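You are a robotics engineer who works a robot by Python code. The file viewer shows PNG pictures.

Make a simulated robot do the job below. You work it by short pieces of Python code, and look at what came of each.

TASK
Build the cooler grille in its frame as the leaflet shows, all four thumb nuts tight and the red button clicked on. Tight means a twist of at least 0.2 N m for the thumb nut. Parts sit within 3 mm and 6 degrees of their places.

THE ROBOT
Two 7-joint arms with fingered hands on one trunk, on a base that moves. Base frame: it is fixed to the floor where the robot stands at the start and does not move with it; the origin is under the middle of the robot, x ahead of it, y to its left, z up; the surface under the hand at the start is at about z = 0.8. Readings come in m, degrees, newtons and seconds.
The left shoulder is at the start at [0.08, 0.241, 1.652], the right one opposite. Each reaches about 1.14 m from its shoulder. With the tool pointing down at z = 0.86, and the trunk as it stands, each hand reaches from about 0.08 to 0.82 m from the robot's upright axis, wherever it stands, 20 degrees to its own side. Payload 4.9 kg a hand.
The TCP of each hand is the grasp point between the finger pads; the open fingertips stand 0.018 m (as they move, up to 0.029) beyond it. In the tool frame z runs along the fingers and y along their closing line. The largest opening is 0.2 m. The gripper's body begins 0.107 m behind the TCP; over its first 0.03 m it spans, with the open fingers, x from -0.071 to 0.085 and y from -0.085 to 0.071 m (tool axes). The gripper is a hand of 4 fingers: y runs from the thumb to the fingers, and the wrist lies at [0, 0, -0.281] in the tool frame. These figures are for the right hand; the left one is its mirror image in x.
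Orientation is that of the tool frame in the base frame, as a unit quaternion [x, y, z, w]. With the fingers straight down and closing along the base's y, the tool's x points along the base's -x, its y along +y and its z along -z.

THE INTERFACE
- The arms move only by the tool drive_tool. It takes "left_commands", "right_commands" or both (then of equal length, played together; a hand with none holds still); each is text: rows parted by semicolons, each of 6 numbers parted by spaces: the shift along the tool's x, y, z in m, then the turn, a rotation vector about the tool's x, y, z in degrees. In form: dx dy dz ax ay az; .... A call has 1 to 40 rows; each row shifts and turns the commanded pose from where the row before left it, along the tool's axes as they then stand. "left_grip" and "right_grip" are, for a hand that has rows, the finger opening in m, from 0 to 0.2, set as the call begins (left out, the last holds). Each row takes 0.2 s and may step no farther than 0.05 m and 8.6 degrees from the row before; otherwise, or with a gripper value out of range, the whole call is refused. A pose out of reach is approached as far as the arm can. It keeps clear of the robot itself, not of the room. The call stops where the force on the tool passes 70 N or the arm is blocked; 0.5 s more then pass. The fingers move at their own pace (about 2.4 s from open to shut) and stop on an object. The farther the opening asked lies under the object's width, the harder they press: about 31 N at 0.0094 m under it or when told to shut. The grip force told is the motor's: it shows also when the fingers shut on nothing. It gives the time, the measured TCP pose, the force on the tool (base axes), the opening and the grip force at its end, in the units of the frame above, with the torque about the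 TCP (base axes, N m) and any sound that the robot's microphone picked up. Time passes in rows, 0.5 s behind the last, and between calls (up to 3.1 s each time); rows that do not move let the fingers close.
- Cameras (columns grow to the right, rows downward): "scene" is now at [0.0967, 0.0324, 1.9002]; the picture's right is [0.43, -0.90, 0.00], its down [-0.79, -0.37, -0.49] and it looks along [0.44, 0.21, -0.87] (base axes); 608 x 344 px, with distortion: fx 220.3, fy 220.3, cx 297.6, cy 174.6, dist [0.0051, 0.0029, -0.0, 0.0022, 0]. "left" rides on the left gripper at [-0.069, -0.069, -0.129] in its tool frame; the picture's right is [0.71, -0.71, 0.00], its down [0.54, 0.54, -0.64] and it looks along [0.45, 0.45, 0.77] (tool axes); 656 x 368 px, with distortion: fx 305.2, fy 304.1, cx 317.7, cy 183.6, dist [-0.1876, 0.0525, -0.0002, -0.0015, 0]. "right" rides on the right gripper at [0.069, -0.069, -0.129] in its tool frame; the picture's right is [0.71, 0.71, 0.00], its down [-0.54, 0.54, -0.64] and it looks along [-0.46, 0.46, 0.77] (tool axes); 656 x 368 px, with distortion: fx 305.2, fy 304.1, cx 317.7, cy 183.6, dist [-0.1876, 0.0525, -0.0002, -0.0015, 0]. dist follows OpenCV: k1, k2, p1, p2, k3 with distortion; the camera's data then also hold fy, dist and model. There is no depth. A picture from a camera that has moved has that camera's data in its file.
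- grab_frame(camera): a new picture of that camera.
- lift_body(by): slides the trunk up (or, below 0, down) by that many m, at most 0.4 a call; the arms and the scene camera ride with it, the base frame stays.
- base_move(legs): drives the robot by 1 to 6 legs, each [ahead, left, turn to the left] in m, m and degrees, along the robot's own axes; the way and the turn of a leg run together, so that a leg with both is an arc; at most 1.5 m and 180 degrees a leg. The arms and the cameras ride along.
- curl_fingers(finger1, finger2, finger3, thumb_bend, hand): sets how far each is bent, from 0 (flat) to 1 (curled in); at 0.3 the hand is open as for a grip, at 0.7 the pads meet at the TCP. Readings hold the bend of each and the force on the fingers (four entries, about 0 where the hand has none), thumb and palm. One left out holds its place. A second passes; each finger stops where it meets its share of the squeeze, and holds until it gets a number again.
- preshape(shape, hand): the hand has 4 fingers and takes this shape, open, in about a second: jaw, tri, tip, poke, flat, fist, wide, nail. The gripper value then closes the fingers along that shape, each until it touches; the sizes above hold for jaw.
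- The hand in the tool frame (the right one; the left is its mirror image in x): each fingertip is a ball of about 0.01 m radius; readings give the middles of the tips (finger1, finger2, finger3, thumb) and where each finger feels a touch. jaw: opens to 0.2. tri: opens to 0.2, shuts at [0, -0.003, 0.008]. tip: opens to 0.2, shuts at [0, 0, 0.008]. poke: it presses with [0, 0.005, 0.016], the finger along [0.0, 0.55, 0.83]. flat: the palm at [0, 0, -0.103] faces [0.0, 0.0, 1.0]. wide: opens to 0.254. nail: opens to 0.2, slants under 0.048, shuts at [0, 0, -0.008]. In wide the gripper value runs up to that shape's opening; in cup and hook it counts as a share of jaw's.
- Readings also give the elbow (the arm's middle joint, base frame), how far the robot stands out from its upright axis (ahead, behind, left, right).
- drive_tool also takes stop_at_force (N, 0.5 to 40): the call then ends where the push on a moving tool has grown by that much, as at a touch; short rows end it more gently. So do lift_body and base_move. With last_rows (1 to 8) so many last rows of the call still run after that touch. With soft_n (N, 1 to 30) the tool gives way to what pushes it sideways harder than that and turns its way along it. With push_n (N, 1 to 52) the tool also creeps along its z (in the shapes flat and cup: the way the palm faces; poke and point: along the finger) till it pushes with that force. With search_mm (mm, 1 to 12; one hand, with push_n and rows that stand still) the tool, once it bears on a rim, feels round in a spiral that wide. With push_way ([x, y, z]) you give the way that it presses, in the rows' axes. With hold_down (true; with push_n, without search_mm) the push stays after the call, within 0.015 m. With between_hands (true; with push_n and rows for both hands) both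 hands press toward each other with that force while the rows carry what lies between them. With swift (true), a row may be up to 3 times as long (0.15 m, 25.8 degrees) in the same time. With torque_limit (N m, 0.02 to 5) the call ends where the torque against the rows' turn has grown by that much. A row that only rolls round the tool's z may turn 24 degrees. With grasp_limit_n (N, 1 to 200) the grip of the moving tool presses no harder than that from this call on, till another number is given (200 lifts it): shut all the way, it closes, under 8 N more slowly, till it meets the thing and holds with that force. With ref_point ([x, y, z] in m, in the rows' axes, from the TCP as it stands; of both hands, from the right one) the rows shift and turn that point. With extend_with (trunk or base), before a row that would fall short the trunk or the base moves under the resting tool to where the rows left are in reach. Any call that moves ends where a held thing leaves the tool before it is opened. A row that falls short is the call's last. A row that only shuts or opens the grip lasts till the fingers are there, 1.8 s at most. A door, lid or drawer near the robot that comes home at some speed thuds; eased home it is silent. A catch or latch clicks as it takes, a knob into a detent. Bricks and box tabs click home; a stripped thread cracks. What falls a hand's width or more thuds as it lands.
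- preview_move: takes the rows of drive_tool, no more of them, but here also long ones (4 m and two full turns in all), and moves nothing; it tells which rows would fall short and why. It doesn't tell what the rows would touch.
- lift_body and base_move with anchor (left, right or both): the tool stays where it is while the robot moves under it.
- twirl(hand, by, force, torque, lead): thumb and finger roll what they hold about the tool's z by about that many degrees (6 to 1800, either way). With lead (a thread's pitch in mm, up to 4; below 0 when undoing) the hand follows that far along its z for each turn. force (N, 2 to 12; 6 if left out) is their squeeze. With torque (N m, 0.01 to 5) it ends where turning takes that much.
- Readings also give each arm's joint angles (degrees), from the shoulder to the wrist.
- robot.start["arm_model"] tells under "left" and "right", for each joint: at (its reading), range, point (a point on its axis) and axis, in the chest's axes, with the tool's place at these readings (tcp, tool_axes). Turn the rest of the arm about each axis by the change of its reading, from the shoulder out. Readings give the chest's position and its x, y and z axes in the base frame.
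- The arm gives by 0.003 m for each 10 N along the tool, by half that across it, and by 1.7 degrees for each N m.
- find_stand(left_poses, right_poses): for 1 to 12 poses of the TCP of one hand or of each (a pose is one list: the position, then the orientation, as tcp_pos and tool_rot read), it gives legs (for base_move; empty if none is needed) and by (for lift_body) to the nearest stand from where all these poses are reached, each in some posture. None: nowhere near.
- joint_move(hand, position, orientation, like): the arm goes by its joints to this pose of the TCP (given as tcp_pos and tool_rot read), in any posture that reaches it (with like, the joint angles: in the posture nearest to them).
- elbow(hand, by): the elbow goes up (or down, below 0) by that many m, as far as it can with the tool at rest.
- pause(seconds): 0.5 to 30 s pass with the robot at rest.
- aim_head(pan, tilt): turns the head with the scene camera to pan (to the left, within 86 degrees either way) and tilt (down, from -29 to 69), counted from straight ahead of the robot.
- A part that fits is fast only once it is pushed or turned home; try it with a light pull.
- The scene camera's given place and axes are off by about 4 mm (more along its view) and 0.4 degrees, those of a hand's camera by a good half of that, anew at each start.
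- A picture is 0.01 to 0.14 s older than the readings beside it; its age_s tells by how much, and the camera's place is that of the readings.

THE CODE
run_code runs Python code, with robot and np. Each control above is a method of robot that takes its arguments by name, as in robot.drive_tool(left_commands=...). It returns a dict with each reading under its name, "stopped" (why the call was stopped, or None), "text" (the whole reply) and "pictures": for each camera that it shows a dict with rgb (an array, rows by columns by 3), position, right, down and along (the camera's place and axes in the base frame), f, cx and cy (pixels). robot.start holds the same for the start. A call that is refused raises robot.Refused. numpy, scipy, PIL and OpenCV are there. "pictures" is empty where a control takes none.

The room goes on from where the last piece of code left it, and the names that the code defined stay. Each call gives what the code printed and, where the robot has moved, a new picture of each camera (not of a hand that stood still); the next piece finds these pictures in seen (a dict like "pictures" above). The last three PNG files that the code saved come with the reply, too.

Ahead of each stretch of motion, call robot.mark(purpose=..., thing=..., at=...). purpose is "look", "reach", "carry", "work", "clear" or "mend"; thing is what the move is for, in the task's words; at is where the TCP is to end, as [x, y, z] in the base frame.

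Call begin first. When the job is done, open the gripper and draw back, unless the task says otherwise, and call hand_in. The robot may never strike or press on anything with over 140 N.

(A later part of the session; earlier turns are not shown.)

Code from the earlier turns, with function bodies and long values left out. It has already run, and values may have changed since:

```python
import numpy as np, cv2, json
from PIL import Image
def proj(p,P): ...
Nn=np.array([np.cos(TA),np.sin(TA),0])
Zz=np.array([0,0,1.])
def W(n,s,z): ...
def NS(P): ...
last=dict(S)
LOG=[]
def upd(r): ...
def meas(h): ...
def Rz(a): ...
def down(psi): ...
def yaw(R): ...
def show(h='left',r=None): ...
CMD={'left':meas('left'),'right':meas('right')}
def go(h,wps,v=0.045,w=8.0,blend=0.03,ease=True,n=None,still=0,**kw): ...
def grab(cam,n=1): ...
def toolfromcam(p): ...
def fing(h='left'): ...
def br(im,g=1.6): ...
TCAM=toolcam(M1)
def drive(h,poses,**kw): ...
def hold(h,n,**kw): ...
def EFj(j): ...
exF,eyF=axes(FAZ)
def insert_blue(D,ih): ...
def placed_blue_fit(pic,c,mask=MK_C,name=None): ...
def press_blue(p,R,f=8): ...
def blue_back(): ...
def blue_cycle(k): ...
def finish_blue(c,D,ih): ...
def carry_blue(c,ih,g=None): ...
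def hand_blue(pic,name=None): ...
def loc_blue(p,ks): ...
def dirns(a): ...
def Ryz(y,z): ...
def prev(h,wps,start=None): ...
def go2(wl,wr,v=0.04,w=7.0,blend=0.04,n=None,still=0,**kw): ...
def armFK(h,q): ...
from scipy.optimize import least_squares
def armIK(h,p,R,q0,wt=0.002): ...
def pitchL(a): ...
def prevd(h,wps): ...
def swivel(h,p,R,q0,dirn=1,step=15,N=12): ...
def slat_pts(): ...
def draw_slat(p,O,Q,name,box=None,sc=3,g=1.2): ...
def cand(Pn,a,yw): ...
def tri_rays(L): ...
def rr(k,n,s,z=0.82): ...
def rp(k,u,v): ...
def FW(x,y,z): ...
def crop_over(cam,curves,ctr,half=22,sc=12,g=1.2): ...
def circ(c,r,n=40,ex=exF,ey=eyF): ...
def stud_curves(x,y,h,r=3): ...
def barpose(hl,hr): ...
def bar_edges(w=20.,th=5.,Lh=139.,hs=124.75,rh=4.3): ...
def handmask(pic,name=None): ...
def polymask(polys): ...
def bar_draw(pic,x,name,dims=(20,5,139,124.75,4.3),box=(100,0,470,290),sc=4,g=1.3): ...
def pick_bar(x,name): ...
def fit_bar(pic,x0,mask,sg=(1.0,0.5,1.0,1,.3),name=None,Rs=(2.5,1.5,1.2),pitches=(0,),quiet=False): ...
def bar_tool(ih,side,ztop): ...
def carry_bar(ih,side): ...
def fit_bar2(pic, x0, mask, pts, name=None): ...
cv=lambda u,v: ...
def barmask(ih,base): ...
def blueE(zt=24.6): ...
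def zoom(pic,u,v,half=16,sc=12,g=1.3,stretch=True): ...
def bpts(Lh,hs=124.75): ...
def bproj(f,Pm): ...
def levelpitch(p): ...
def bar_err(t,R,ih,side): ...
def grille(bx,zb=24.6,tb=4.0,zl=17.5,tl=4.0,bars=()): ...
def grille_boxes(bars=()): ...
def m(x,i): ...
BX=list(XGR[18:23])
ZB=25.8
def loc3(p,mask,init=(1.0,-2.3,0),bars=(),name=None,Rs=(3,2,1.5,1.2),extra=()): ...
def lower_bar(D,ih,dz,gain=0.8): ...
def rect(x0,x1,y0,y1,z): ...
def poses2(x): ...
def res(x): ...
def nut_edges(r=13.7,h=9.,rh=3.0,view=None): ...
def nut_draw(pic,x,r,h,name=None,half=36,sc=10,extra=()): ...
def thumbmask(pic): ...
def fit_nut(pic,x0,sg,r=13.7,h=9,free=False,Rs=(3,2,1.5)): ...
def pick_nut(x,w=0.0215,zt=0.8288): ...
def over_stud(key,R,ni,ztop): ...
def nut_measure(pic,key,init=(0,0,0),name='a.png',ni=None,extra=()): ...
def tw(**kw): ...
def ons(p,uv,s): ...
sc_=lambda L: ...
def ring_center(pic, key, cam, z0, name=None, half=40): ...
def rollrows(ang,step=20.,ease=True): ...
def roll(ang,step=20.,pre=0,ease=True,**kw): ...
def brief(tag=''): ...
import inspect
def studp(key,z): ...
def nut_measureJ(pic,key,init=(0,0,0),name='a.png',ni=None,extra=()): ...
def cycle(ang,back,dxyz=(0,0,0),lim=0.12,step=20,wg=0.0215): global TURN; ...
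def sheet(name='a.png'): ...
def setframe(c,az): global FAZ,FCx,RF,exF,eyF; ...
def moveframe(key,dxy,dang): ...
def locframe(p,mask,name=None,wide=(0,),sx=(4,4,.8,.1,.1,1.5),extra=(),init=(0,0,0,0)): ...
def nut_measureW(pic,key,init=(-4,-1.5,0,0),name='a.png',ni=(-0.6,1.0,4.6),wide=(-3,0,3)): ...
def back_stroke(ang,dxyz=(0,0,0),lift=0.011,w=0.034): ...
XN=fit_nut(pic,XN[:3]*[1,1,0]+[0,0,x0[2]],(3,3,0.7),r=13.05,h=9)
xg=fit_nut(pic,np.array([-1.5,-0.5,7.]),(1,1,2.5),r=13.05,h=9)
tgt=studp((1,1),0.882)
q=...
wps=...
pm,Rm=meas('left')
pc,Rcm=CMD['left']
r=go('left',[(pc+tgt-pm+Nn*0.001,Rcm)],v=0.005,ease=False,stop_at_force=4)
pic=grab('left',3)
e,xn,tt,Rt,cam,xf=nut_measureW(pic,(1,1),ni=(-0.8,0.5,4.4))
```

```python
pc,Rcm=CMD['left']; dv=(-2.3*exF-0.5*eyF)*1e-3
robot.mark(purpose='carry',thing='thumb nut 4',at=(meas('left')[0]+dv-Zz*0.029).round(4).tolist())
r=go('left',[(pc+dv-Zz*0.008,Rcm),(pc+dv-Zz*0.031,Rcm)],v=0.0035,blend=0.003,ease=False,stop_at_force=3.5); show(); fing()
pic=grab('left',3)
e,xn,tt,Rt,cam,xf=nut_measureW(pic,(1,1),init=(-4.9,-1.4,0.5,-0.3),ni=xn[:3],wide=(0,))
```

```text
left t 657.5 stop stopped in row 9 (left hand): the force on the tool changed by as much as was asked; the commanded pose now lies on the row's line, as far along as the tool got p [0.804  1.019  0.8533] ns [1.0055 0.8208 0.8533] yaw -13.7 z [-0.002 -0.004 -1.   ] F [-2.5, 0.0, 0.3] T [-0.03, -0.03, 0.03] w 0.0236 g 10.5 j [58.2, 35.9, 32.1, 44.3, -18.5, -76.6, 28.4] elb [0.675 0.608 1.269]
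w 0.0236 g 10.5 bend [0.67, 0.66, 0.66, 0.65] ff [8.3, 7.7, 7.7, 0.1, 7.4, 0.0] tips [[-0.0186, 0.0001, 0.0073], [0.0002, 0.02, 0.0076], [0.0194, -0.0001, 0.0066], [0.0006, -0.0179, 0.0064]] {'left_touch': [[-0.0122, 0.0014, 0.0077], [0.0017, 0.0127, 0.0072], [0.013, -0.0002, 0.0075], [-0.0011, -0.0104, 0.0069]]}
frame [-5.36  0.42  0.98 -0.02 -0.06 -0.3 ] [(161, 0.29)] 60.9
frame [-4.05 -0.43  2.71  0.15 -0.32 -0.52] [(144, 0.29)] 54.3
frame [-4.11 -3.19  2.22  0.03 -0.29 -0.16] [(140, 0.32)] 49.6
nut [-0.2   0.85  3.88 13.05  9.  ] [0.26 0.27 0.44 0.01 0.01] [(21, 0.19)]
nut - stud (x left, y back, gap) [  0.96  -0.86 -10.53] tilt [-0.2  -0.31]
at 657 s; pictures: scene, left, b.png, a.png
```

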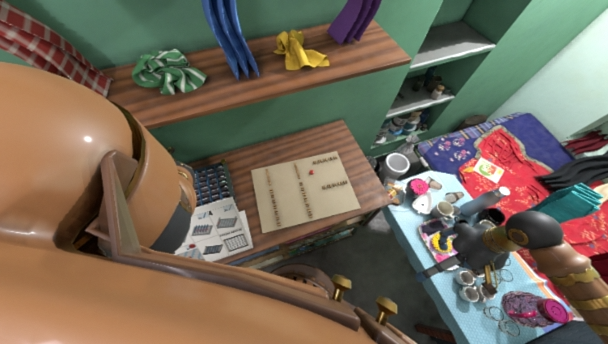

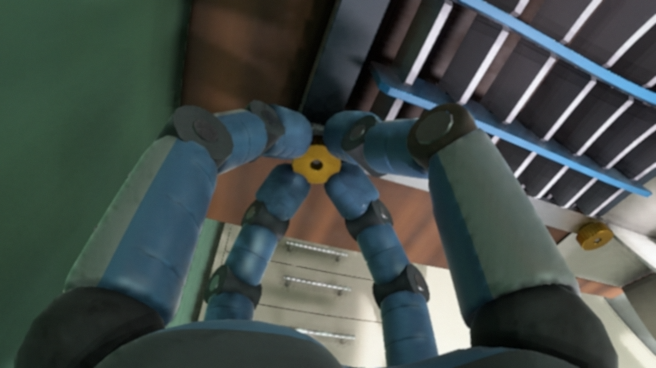

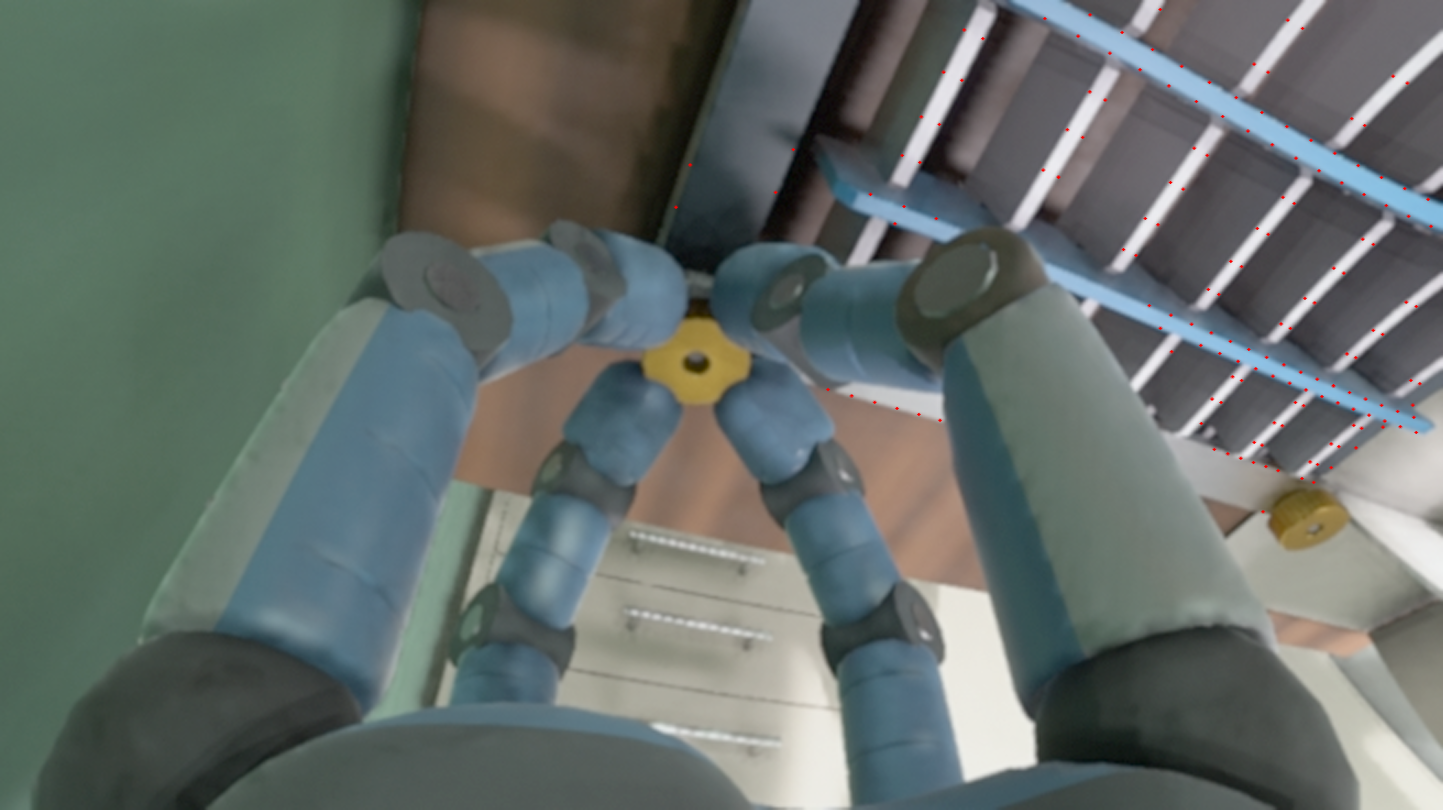

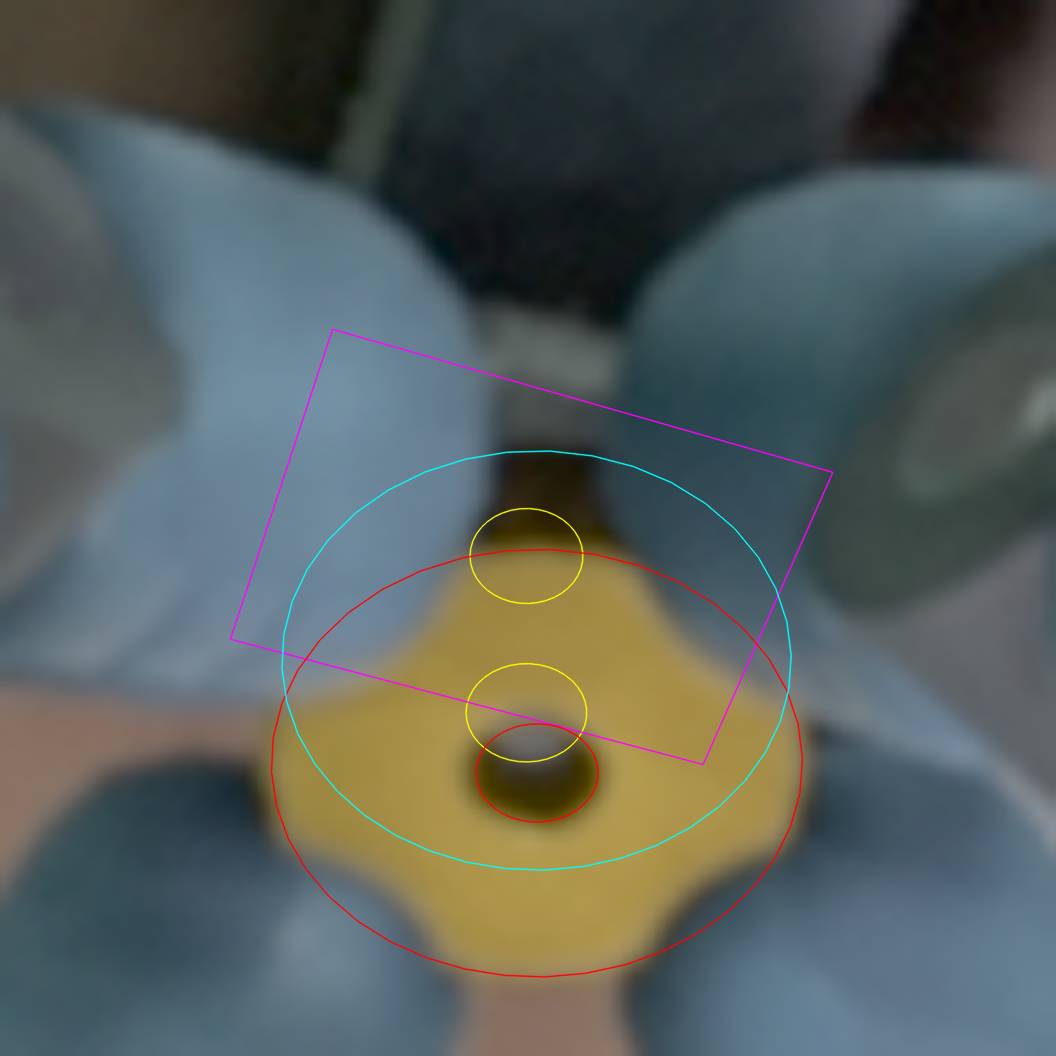

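```python
robot.mark(purpose='work',thing='thumb nut 4',at=[0.8033,1.019,0.851])
pc,Rcm=CMD['left']
r=go('left',[(pc+np.array([-0.0009,0.0,-0.0016]),Rcm)],v=0.002,ease=False,grasp_limit_n=12); brief('seat')
TURN=0; ims=[]
r=roll(181,step=16,torque_limit=0.12); TURN+=r['done']; brief('turned %.0f'%r['done']); show(); fing()
```

```text
seat t 657.7 p [0.804  1.0189 0.8532] yaw -14 F [-1.5, 1.3, 1.8] Tz -0.01 ff [8.4, 8.5, 7.9, 0.1, 7.1, 0.0] elb [0.68 0.61 1.27] j7 28.4  
turned 181 t 660.8 p [0.805  1.0193 0.8516] yaw 165 F [-0.9, 6.4, 1.5] Tz 0.01 ff [9.3, 6.0, 7.2, 0.0, 9.5, 0.0] elb [0.65 0.64 1.26] j7 -143.8  
left t 660.8 stop None p [0.805  1.0193 0.8516] ns [1.0065 0.8209 0.8516] yaw 165.1 z [-0.005  0.005 -1.   ] F [-0.9, 6.4, 1.5] T [0.11, 0.05, 0.01] w 0.0241 g 11.5 j [71.6, 33.6, 0.2, 44.3, -0.4, -77.8, -143.8] elb [0.649 0.644 1.265]
w 0.0241 g 11.5 bend [0.67, 0.67, 0.67, 0.65] ff [9.3, 6.0, 7.2, 0.0, 9.5, 0.0] tips [[-0.019, -0.0008, 0.0074], [0.0, 0.0183, 0.0059], [0.019, 0.0003, 0.0068], [-0.0001, -0.0186, 0.0069]] {'left_touch': [[-0.0117, 0.0001, 0.0069], [0.0008, 0.0113, 0.0059], [0.0114, -0.0002, 0.0067], [-0.0011, -0.0119, 0.007]]}
at 661 s; pictures: scene, left
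```

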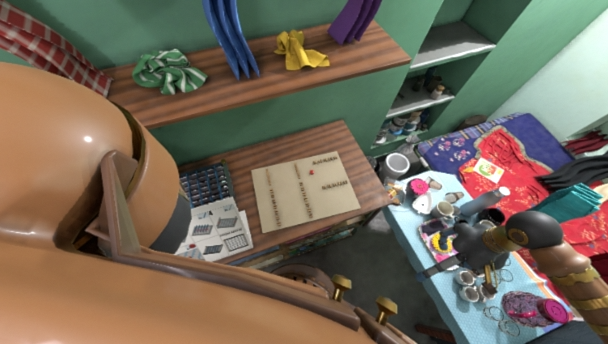

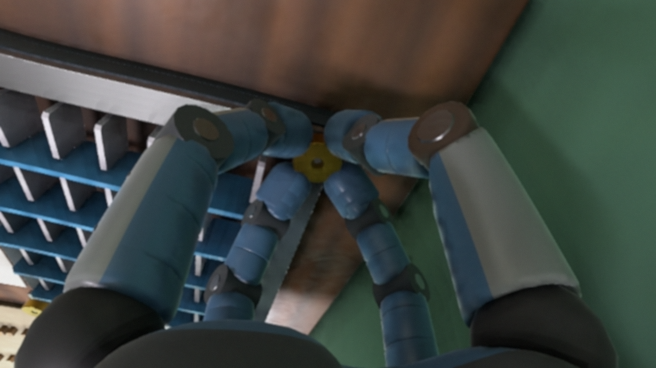

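```python
for k in range(6):
    Fl=np.array(last['left_ft_force'])[:2]
    dxy=np.clip(Fl*0.00018,-0.0012,0.0012) if np.linalg.norm(Fl)>2.5 else np.zeros(2)
    r=cycle(181,181,np.r_[dxy,-0.001 if k==0 else 0],wg=0.0205)
    if r['stopped']: break
fing(); sheet()
```

```text
open t 665.3 p [0.804  1.0194 0.8489] yaw -14 F [-0.4, 0.1, -0.8] Tz 0.03 ff [0.0, 0.0, 0.0, 0.0, 0.0, 0.0] elb [0.68 0.61 1.27] j7 28.2  
turned 181 total 362 t 668.8 p [0.8041 1.0201 0.849 ] yaw 165 F [1.7, 2.4, -0.3] Tz 0.05 ff [11.4, 7.3, 7.4, 0.0, 8.4, 0.0] elb [0.65 0.65 1.26] j7 -144.1  
open t 672.4 p [0.804  1.0206 0.8485] yaw -14 F [0.3, 0.0, 0.7] Tz 0.0 ff [0.1, 0.0, 0.1, 0.0, 0.1, 0.0] elb [0.67 0.61 1.27] j7 28.8  
turned 181 total 543 t 675.9 p [0.8041 1.0204 0.8486] yaw 165 F [-0.3, -1.2, 0.3] Tz 0.04 ff [9.8, 10.2, 8.8, 0.0, 8.0, 0.0] elb [0.65 0.65 1.27] j7 -144.0  
open t 679.9 p [0.8043 1.0196 0.8488] yaw -14 F [0.1, -0.6, -1.3] Tz -0.02 ff [0.0, 0.0, 0.1, 0.0, 0.0, 0.2] elb [0.68 0.61 1.27] j7 28.3  
turned 181 total 724 t 683.2 p [0.804  1.0221 0.8481] yaw 165 F [-0.5, -0.8, 0.0] Tz 0.03 ff [9.8, 8.8, 8.6, 0.0, 8.5, 0.0] elb [0.65 0.65 1.26] j7 -144.3  
open t 687.0 p [0.8056 1.0214 0.8489] yaw -14 F [0.2, -0.2, 0.3] Tz -0.01 ff [0.0, 0.0, 0.6, 0.0, 0.0, 0.0] elb [0.68 0.61 1.27] j7 28.7  
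turned 181 total 905 t 690.7 p [0.8044 1.0205 0.8494] yaw 165 F [0.7, 1.6, -1.6] Tz 0.07 ff [7.5, 6.6, 7.7, 0.0, 8.0, 0.0] elb [0.65 0.64 1.26] j7 -144.9  
open t 695.1 p [0.8051 1.0197 0.8497] yaw -14 F [-0.4, 0.8, 0.0] Tz -0.02 ff [0.0, 0.1, 0.0, 0.0, 0.0, 0.0] elb [0.68 0.61 1.27] j7 27.8  
turned 181 total 1086 t 698.2 p [0.804  1.0192 0.8503] yaw 165 F [0.4, 2.1, 0.4] Tz 0.06 ff [3.7, 1.5, 2.5, 0.1, 3.9, 0.0] elb [0.65 0.65 1.27] j7 -144.2  
open t 701.4 p [0.804  1.0195 0.8502] yaw -14 F [0.1, -0.2, -0.2] Tz 0.03 ff [0.0, 0.1, 0.0, 0.0, 0.1, 0.1] elb [0.68 0.61 1.27] j7 27.4  
turned 147 total 1233 t 704.5 p [0.8071 1.0211 0.8489] yaw -161 F [3.7, -0.4, -0.2] Tz 0.04 ff [13.2, 6.1, 3.9, 0.0, 12.7, 0.0] elb [0.66 0.64 1.27] j7 -112.6 stopped in row 12 (left hand): the torque grew by the amount asked; the commanded pose is  
w 0.0233 g 9.7 bend [0.65, 0.67, 0.69, 0.66] ff [13.2, 6.1, 3.9, 0.0, 12.7, 0.0] tips [[-0.0224, 0.001, 0.008], [-0.0002, 0.0182, 0.0055], [0.0159, 0.0048, 0.0052], [0.0001, -0.0206, 0.008]] {'left_touch': [[-0.0153, -0.0007, 0.008], [-0.002, 0.0119, 0.0063], [0.01, 0.0012, 0.0044], [-0.001, -0.014, 0.008]]}
at 705 s; pictures: scene, left, a.png
```

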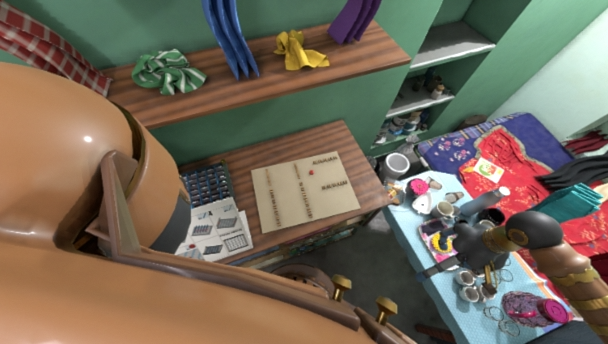

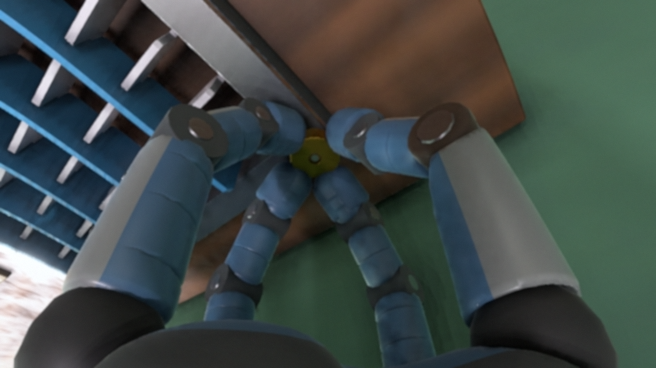

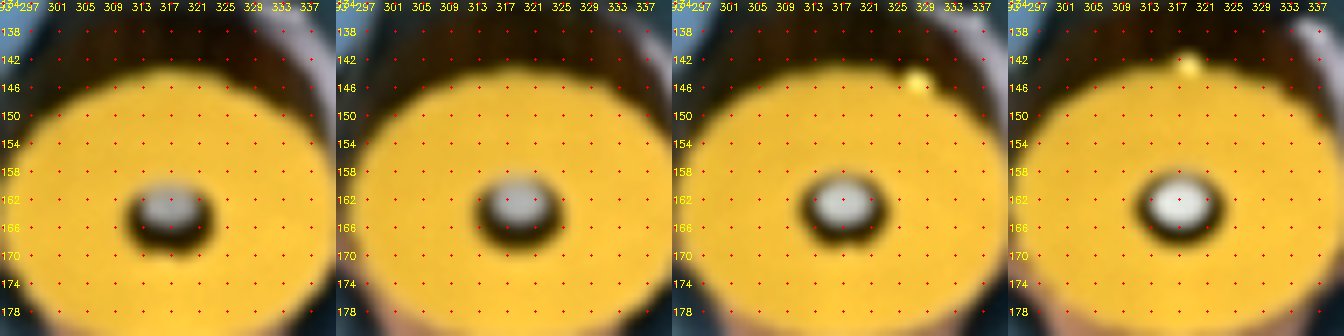

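```python
robot.mark(purpose='work',thing='thumb nut 4',at=[0.8045,1.020,0.849])
r=hold('left',3,left_grip=0.032); brief('open'); fing()
pic=grab('left',3)
xg=fit_nut(pic,np.array([-1.0,0.,5.]),(2,2,1.0),r=13.05,h=9); _=nut_draw(pic,xg,13.05,9,'a.png')
```

```text
open t 706.2 p [0.8051 1.022  0.8483] yaw -162 F [0.4, -0.1, -0.1] Tz 0.01 ff [0.1, 0.3, 0.0, 0.1, 0.1, 0.0] elb [0.66 0.64 1.26] j7 -112.8  
w 0.0309 g 0.1 bend [0.64, 0.66, 0.66, 0.64] ff [0.1, 0.3, 0.0, 0.1, 0.1, 0.0] tips [[-0.026, 0.0012, 0.0076], [-0.0006, 0.0221, 0.0067], [0.021, 0.0043, 0.0052], [-0.0002, -0.025, 0.0083]] {}
nut [-2.69 -1.02  2.02 13.05  9.  ] [0.33 0.29 0.61 0.01 0.01] [(42, 0.51)]
at 706 s; pictures: scene, left, a.png
```

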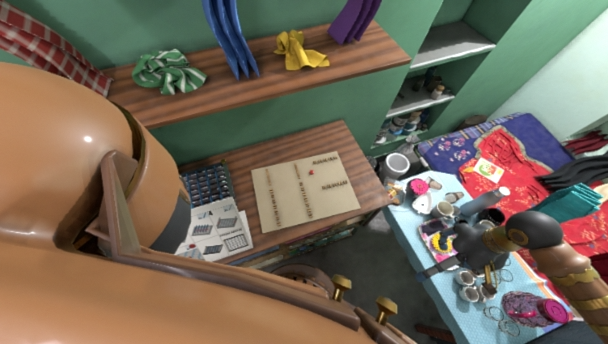

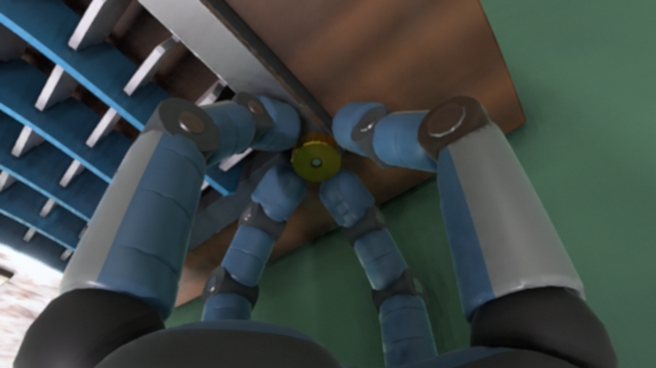

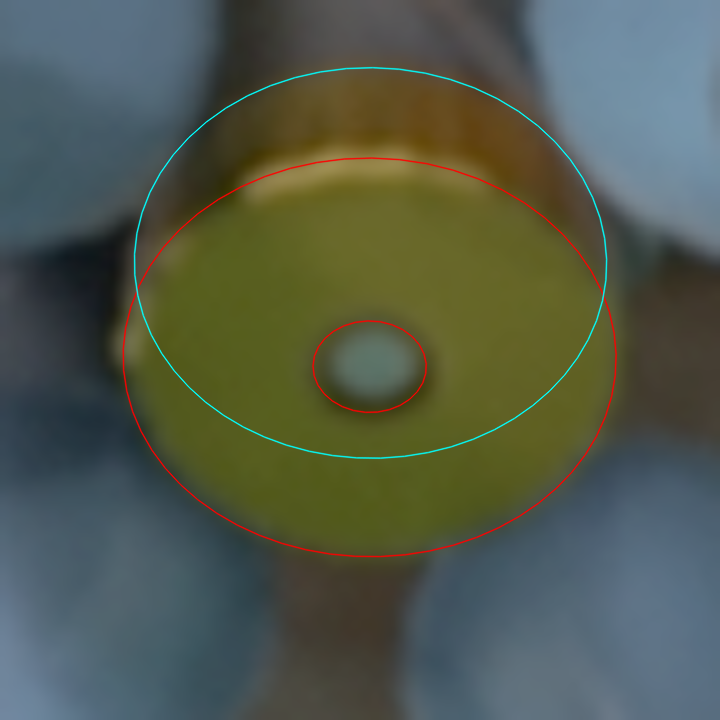

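```python
r=upd(robot.pause(seconds=0.5)); fing(); show(); print(r['text'][:1500])
pic=grab('left',3); Image.fromarray(br(pic['rgb'],1.6)).resize((1640,920),Image.BICUBIC).save('a.png')
```

```text
w 0.0309 g 0.1 bend [0.64, 0.66, 0.67, 0.64] ff [0.0, 0.2, 0.3, 0.1, 0.0, 0.0] tips [[-0.026, 0.0012, 0.0076], [-0.0008, 0.0219, 0.0054], [0.021, 0.0043, 0.0052], [-0.0002, -0.025, 0.0083]] {}
left t 706.7 stop None p [0.8052 1.022  0.8483] ns [1.0073 0.8235 0.8483] yaw -161.6 z [-0.006 -0.001 -1.   ] F [1.1, -0.2, -0.2] T [0.02, 0.01, -0.03] w 0.0309 g 0.1 j [68.2, 34.4, 8.4, 42.8, -4.8, -77.1, -112.8] elb [0.657 0.639 1.264]
time_s: 706.7
left_tcp_pos: [0.8052, 1.022, 0.8483]
left_tool_rot: [0.987, 0.16, -0.003, 0.0]
left_ft_force: [1.1, -0.2, -0.2]
left_mean force: [0.02, -0.38, -0.15]
left_torque: [0.02, 0.01, -0.03]
left_width: 0.0309
left_grip_force: 0.1
left_shape: jaw
left_bend: [0.64, 0.66, 0.67, 0.64]
left_finger forces: [0.0, 0.2, 0.3, 0.1, 0.0, 0.0]
left_fingertips: [[-0.026, 0.0012, 0.0076], [-0.0008, 0.0219, 0.0054], [0.021, 0.0043, 0.0052], [-0.0002, -0.025, 0.0083]]
left_joint angles: [68.2, 34.4, 8.4, 42.8, -4.8, -77.1, -112.8]
left_elbow: [0.5036, 0.766, 1.264]
right_tcp_pos: [0.2334, -0.0929, 1.1052]
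right_tool_rot: [0.559, 0.829, -0.001, -0.002]
right_ft_force: [0.0, -0.2, -0.6]
right_mean force: [-0.04, 0.45, -0.38]
right_torque: [-0.02, -0.01, -0.01]
right_width: 0.0247
right_grip_force: 0.1
right_shape: tip
right_bend: [0.0, 0.65, 0.0, 0.65]
right_finger forces: [0.0, 0.0, 0.1, 0.0, 0.0, 0.0]
right_fingertips: [[0.1456, 0.0001, -0.0128], [-0.0006, 0.0217, 0.0084], [-0.1456, -0.0001, -0.0123], [0.0004, -0.0227, 0.0072]]
right_joint angles: [92.0, 62.8, -114.0, 132.8, 54.3, -92.7, -9.1]
right_elbow: [-0.1786, -0.1516, 1.3897]
trunk travel left (down, up): [-0.629, 0.211]
robot x, y, heading: [0.0776, 0.4385, -32.9]
stands out: [0.555, 0.3, 0.958, 0.723]
chest position: [0.0804, 0.4357, 1.6107]
chest axes: [[0.8396, -0.5433, -0.0022], [0.5433, 0.8396, -0.0008], [0.0022, -0.0005, 1.0]]
head pan, tilt: [25.3, 60.4]
at 707 s; pictures: scene, a.png
```

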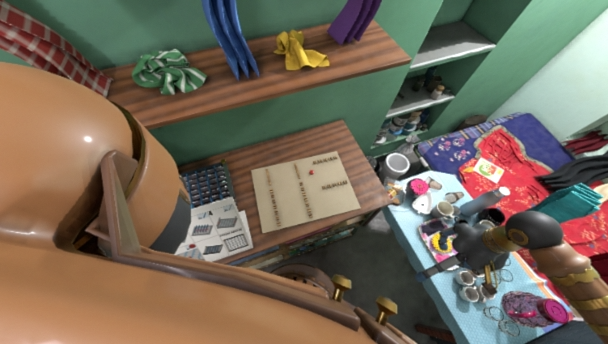

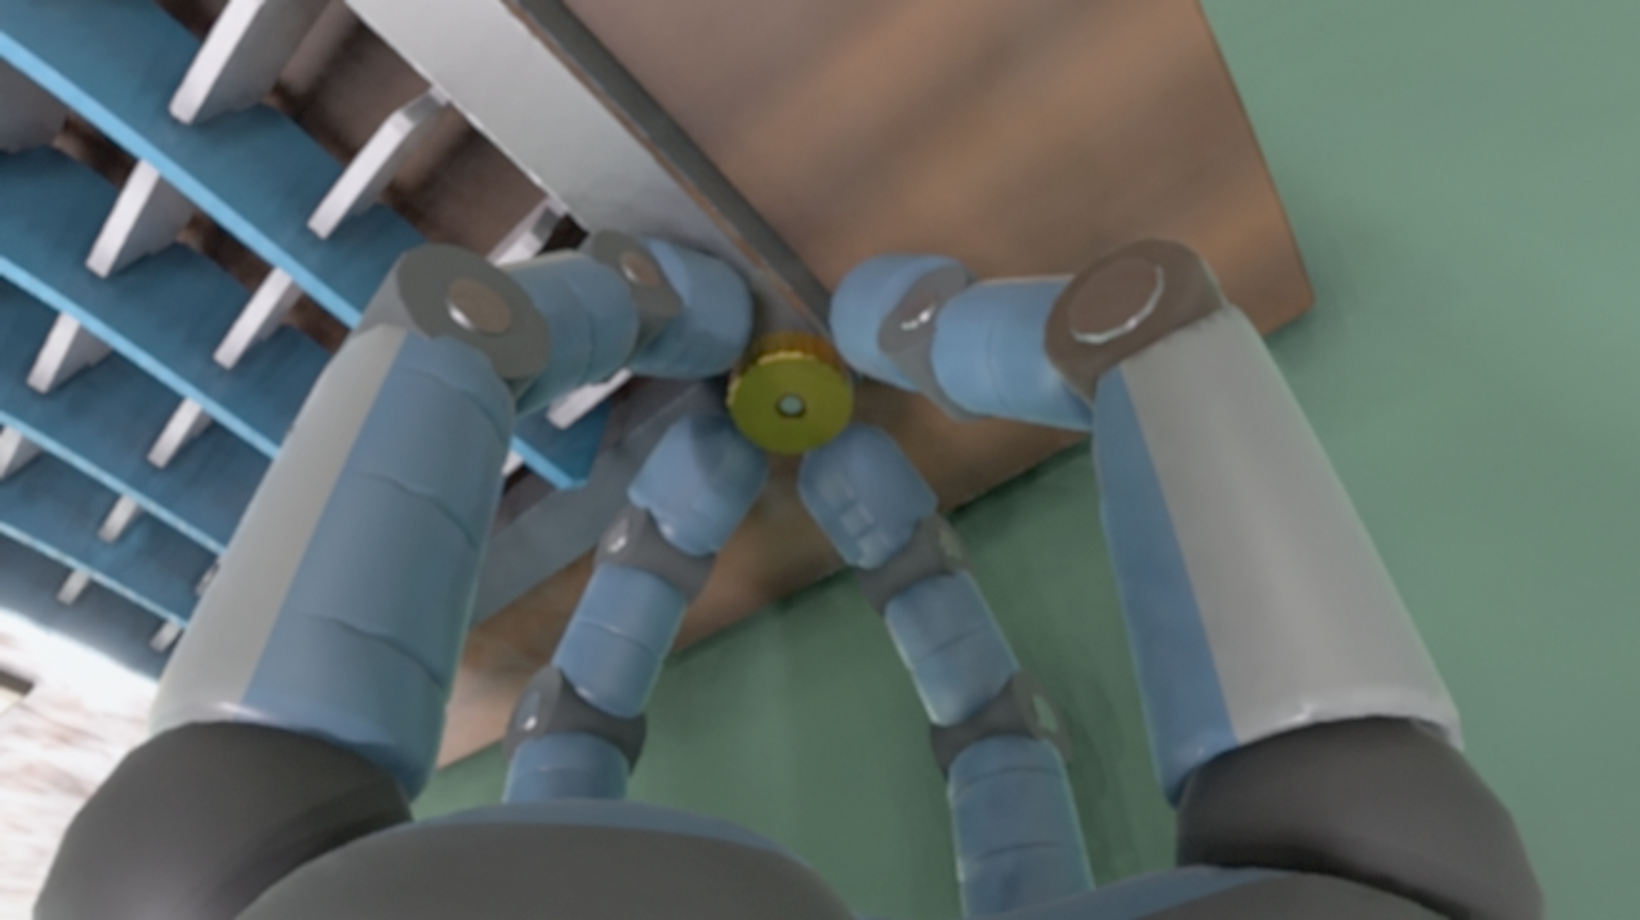

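```python
pc,Rcm=CMD['left']; dv=Rcm@np.array([-0.001,-0.0007,0])
r=drive('left',[(pc+dv*0.5,Rcm),(pc+dv,Rcm)],left_grip=0.036); fing()
r=hold('left',4,left_grip=0.017,grasp_limit_n=24); brief('grip'); fing()
```

```text
w 0.0352 g 0.1 bend [0.63, 0.63, 0.63, 0.63] ff [0.2, 0.0, 0.0, 0.1, 0.0, 0.0] tips [[-0.0272, 0.0005, 0.0082], [0.0001, 0.028, 0.0084], [0.0261, -0.0001, 0.0082], [-0.0004, -0.0285, 0.008]] {}
grip t 710.1 p [0.8032 1.0206 0.8478] yaw -161 F [-0.1, -0.9, -3.1] Tz 0.17 ff [18.0, 18.8, 19.1, 0.1, 19.4, 0.0] elb [0.66 0.64 1.26] j7 -112.6  
w 0.025 g 24.1 bend [0.68, 0.67, 0.66, 0.65] ff [18.0, 18.8, 19.1, 0.1, 19.4, 0.0] tips [[-0.0182, 0.0007, 0.0063], [0.0009, 0.02, 0.0063], [0.0205, 0.0008, 0.007], [-0.0002, -0.0176, 0.0063]] {'left_touch': [[-0.0122, -0.0011, 0.0063], [-0.0019, 0.0131, 0.0065], [0.0138, 0.0022, 0.0073], [0.0026, -0.0121, 0.006]]}
at 710 s; pictures: scene, left
```

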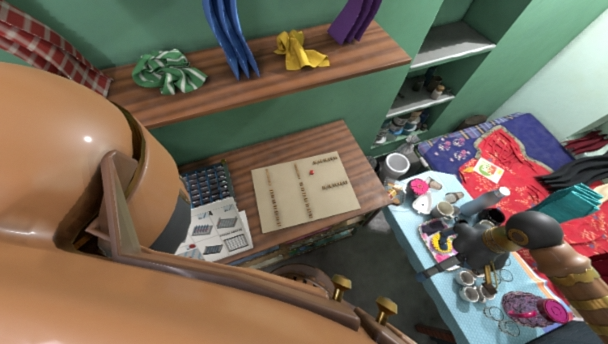

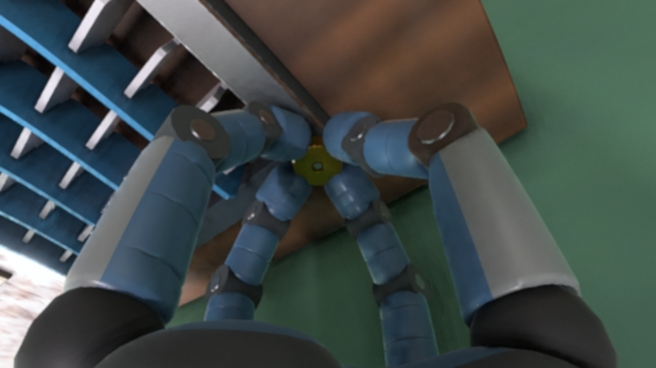

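```python
T0=last['left_torque'][2]
r=roll(26,step=2,ease=False,torque_limit=max(0.05,0.36-T0)); brief('tight %.0f'%r['done']); fing()
print(last['left_torque'],last['left_ft_force'],LOG[-1].get('heard'))
```

```text
tight 26 t 713.1 p [0.804  1.0219 0.8485] yaw 173 F [2.0, 0.5, -1.8] Tz 0.21 ff [18.5, 19.7, 21.1, 0.0, 17.8, 0.0] elb [0.65 0.64 1.26] j7 -137.7  
w 0.0242 g 23.7 bend [0.68, 0.67, 0.67, 0.65] ff [18.5, 19.7, 21.1, 0.0, 17.8, 0.0] tips [[-0.0179, -0.0022, 0.006], [-0.0006, 0.0195, 0.007], [0.0193, 0.0024, 0.0069], [-0.0002, -0.0176, 0.0063]] {'left_touch': [[-0.0111, -0.0008, 0.0064], [0.0012, 0.0131, 0.0065], [0.0117, 0.0028, 0.0068], [-0.0004, -0.0108, 0.0056]]}
[-0.02, -0.02, 0.21] [2.0, 0.5, -1.8] None
at 713 s; pictures: scene, left
```

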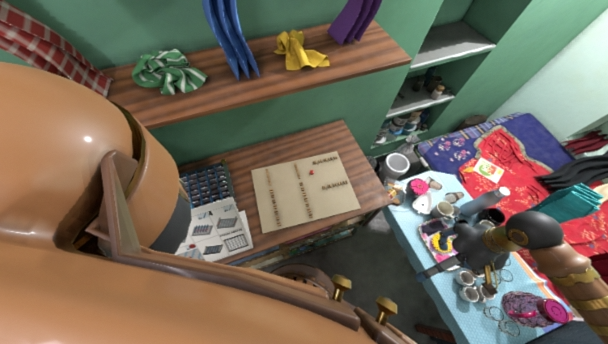

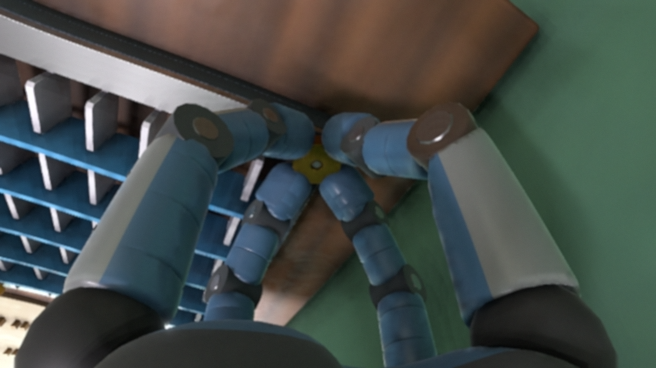

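```python
ims=[zoom(grab('left',3),317,160,24,7)]
r=roll(12,step=2,ease=False,torque_limit=0.16); brief('tight %.0f'%r['done']); fing()
print(last['left_torque'],last['left_ft_force'],LOG[-1].get('heard'))
ims.append(zoom(grab('left',3),317,160,24,7)); sheet()
```

```text
tight 12 t 714.8 p [0.8044 1.0218 0.8488] yaw 161 F [0.8, 2.8, -0.9] Tz 0.23 ff [17.9, 19.6, 19.4, 0.0, 19.3, 0.0] elb [0.65 0.64 1.26] j7 -148.8  
w 0.0238 g 22.7 bend [0.67, 0.67, 0.67, 0.65] ff [17.9, 19.6, 19.4, 0.0, 19.3, 0.0] tips [[-0.0195, 0.0006, 0.0066], [0.0022, 0.0189, 0.0056], [0.0188, -0.0002, 0.0072], [-0.0002, -0.0176, 0.0063]] {'left_touch': [[-0.0125, 0.0003, 0.0052], [0.0017, 0.0132, 0.0059], [0.0119, 0.0002, 0.0072], [0.0011, -0.0109, 0.0064]]}
[0.06, -0.05, 0.23] [0.8, 2.8, -0.9] None
at 715 s; pictures: scene, left, a.png
```

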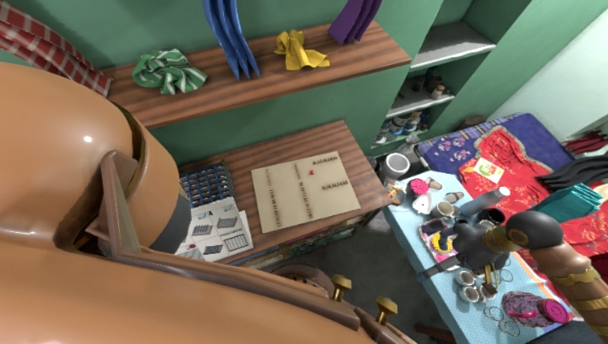

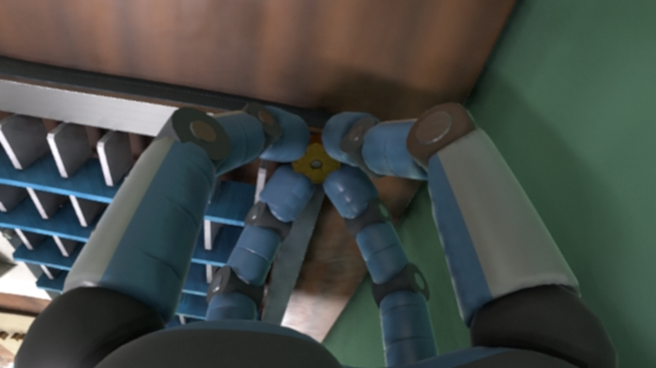

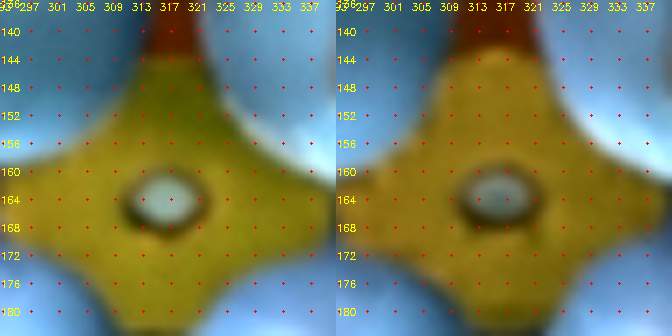

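```python
r=roll(9,step=1.5,ease=False,torque_limit=0.15); brief('tight %.0f'%r['done']); fing()
print(last['left_torque'],last['left_ft_force'],LOG[-1].get('heard'))
ims.append(zoom(grab('left',3),317,160,24,7)); sheet()
```

```text
tight 7 t 717.5 p [0.8045 1.0216 0.8489] yaw 154 F [2.3, -1.2, 0.8] Tz 0.42 ff [19.3, 21.8, 19.2, 0.1, 19.0, 0.0] elb [0.65 0.65 1.26] j7 -155.2 stopped in row 6 (left hand): the torque grew by the amount asked; the commanded pose is n 
w 0.0238 g 22.5 bend [0.67, 0.67, 0.67, 0.65] ff [19.3, 21.8, 19.2, 0.1, 19.0, 0.0] tips [[-0.0193, 0.0004, 0.0078], [0.0008, 0.0194, 0.0067], [0.0188, -0.0002, 0.0072], [0.0001, -0.0182, 0.0071]] {'left_touch': [[-0.0117, -0.0008, 0.0066], [-0.0008, 0.0122, 0.0064], [0.0119, 0.0014, 0.0069], [0.0004, -0.012, 0.0068]]}
[0.02, -0.03, 0.42] [2.3, -1.2, 0.8] None
at 717 s; pictures: scene, left, a.png
```

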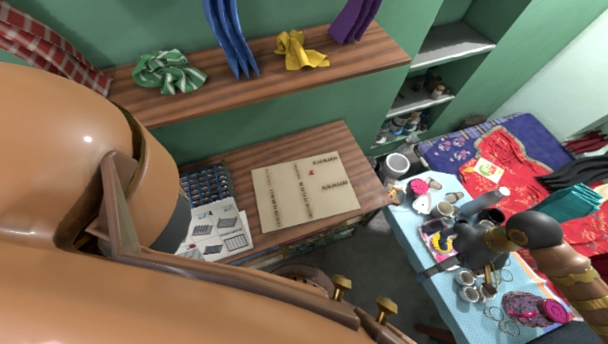

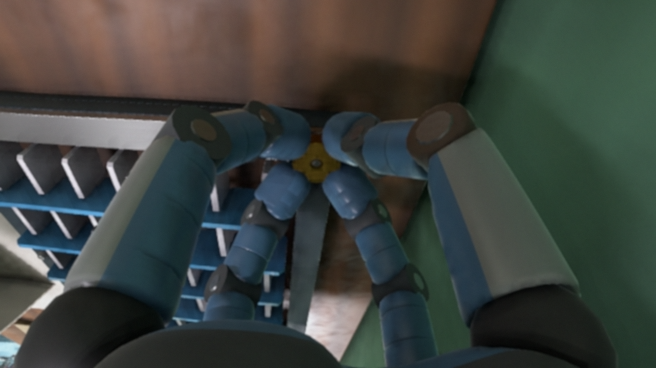

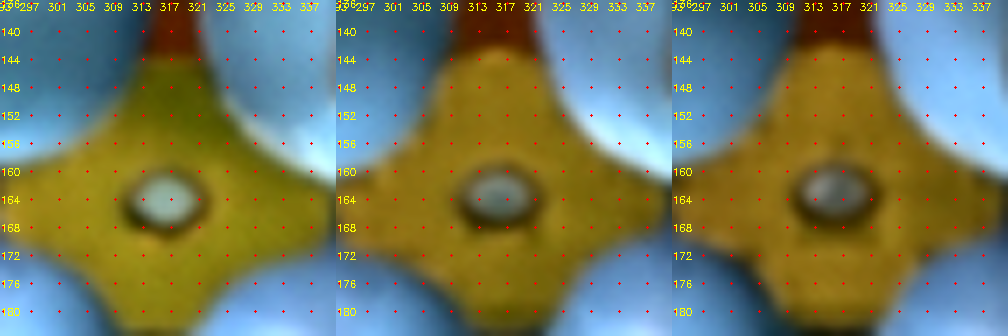

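```python
robot.mark(purpose='clear',thing='thumb nut 4',at=(meas('left')[0]+Zz*0.016).round(4).tolist())
pc,Rcm=CMD['left']; Rb=Rz(3)@Rcm
r=drive('left',[(pc,Rb),(pc+Zz*0.001,Rb),(pc+Zz*0.006,Rb),(pc+Zz*0.017,Rb)],left_grip=0.031,grasp_limit_n=200); brief('up')
picA=grab('left',3)
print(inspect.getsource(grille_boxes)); print(BX,ZB)
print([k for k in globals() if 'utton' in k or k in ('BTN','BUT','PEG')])
```

```text
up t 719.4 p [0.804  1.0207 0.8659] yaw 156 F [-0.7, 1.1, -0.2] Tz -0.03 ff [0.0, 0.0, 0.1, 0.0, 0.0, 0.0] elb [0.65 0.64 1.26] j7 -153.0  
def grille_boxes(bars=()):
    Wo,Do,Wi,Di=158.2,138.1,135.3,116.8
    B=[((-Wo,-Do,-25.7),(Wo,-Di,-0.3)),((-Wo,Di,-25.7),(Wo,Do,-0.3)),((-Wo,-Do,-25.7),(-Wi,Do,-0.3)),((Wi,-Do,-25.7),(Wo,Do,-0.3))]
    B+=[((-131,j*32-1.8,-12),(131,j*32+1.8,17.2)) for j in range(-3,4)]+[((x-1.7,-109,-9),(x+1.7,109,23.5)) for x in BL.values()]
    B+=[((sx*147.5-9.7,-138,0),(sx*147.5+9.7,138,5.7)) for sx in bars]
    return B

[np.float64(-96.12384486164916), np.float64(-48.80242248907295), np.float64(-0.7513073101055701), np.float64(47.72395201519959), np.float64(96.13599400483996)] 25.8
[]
at 719 s; pictures: scene, left
```

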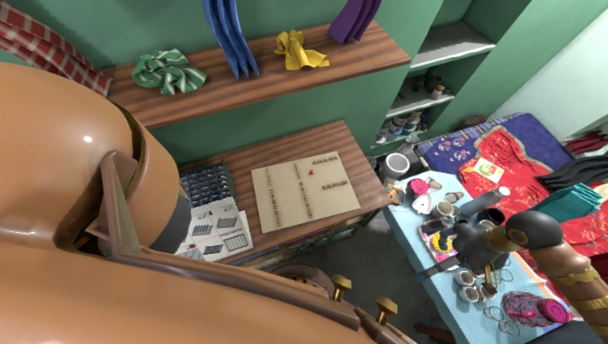

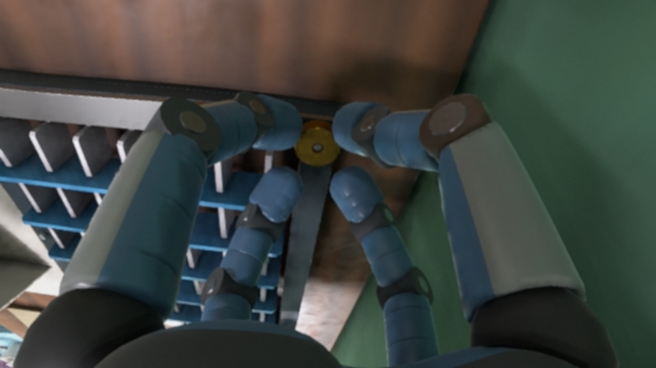

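```python
pm,Rm=meas('left'); CMD['left']=(pm,Rm)
BUT=W(0.791,0.091,0.82); hov=BUT.copy(); hov[2]=0.862
robot.mark(purpose='reach',thing='red button',at=[round(hov[0],4),round(hov[1],4),0.829])
wps=[(pm+Zz*0.035-Nn*0.02,down(-197)),(W(0.88,0.48,0.91),down(-115)),(W(0.80,0.16,0.895),down(-42)),(hov,down(-32))]
print(prevd('left',wps))
r=go('left',wps,blend=0.05,w=8.3,left_grip=0.036); show()
pic=grab('left',3)
t_,R_=toolfromcam(pic); x0=(BUT-t_)@R_*1e3; print(x0)
_=nut_draw(pic,x0,11.5,8,'a.png')
```

```text
(24, 'every row is in reach')
left t 724.4 stop None p [0.7574 0.2588 0.8625] ns [0.7955 0.0887 0.8625] yaw -31.8 z [ 0.004  0.007 -1.   ] F [-0.5, 0.0, 1.0] T [0.01, -0.04, 0.02] w 0.037 g 0.0 j [8.1, 17.5, -14.4, 71.5, 4.0, -88.3, 96.7] elb [0.53  0.405 1.194]
[ 1.78884274 -1.00348089 42.72189314]
at 724 s; pictures: scene, left, a.png
```

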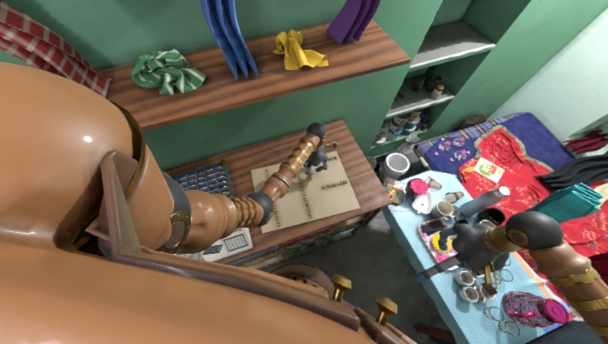

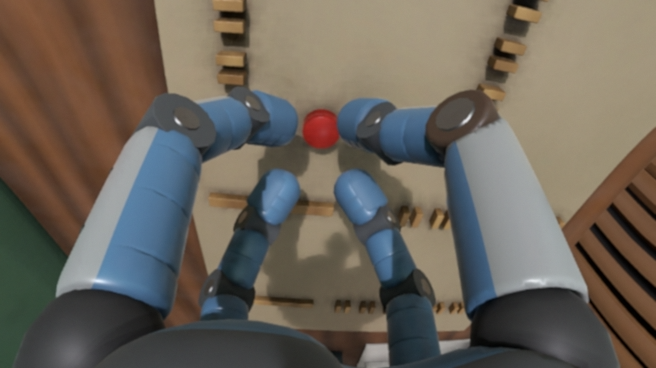

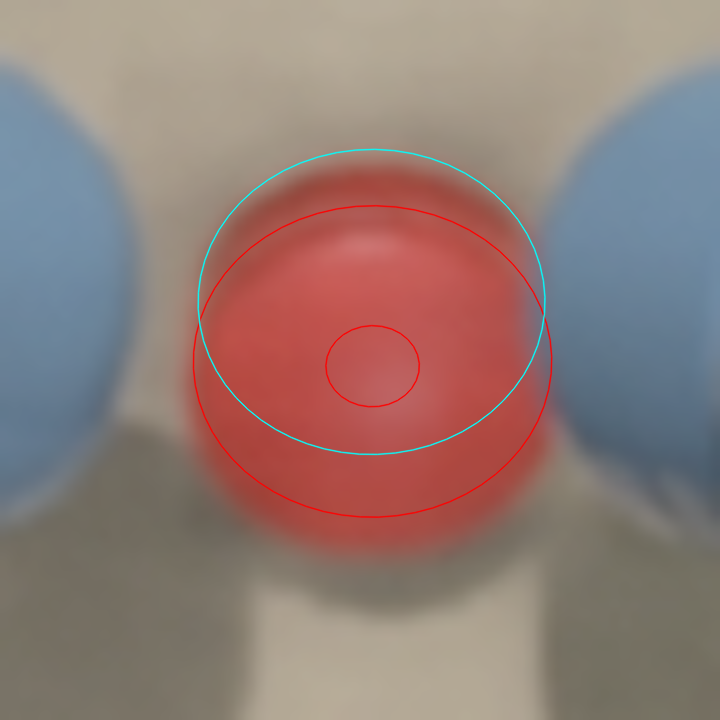

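```python
def redmask(pic):
    a=pic['rgb'].astype(float); return (a[...,0]-(a[...,1]+a[...,2])/2)/(a.sum(2)+20)
def outline(pic,c0,rad=26,N=72):
    g=redmask(pic); from scipy.ndimage import map_coordinates as mc
    bl=thumbmask(pic); pts=[]
    for a in np.linspace(0,2*np.pi,N,endpoint=False):
        rr=np.arange(8,rad+8,0.1); u=c0[0]+rr*np.cos(a); v=c0[1]+rr*np.sin(a); s=mc(g,[v,u],order=1)
        hi=np.median(s[:30]); lo=s[-30:].mean(); k=np.argmax(s<(hi+lo)/2)
        if not bl[int(v[k]+.5),int(u[k]+.5)] and not bl[int(v[min(k+15,len(v)-1)]+.5),int(u[min(k+15,len(u)-1)]+.5)]: pts.append((u[k],v[k]))
    return np.array(pts)
def silh(x,r,h,rt=None):
    e=np.eye(3); c=np.array(x)*1e-3
    P=np.vstack([circ(c,(rt or r)*1e-3,120,e[0],e[1]),circ(c+e[2]*h*1e-3,r*1e-3,120,e[0],e[1])]); uv=proj(TCAM,P)
    return cv2.convexHull(np.asarray(uv,np.float32))
pts=outline(pic,(321,129)); print(len(pts))
zb=(t_[2]-0.8094)*1e3
def f(v):
    H=silh([v[0],v[1],zb-v[3]],v[2],v[3]); return np.array([cv2.pointPolygonTest(H,(float(a),float(b)),True) for a,b in pts])
s=least_squares(f,[2,0,12,10],diff_step=0.02,x_scale=1,loss='soft_l1',f_scale=0.3); print(s.x,np.std(s.fun),zb)
XB=s.x
_=nut_draw(pic,[XB[0],XB[1],zb-XB[3]],XB[2],XB[3],'a.png',half=28,sc=14)
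```

```text
57
[ 4.30138591  1.27618462 12.54962817  8.41988686] 0.16843247090823474 53.32481020769031
at 724 s; pictures: a.png
```

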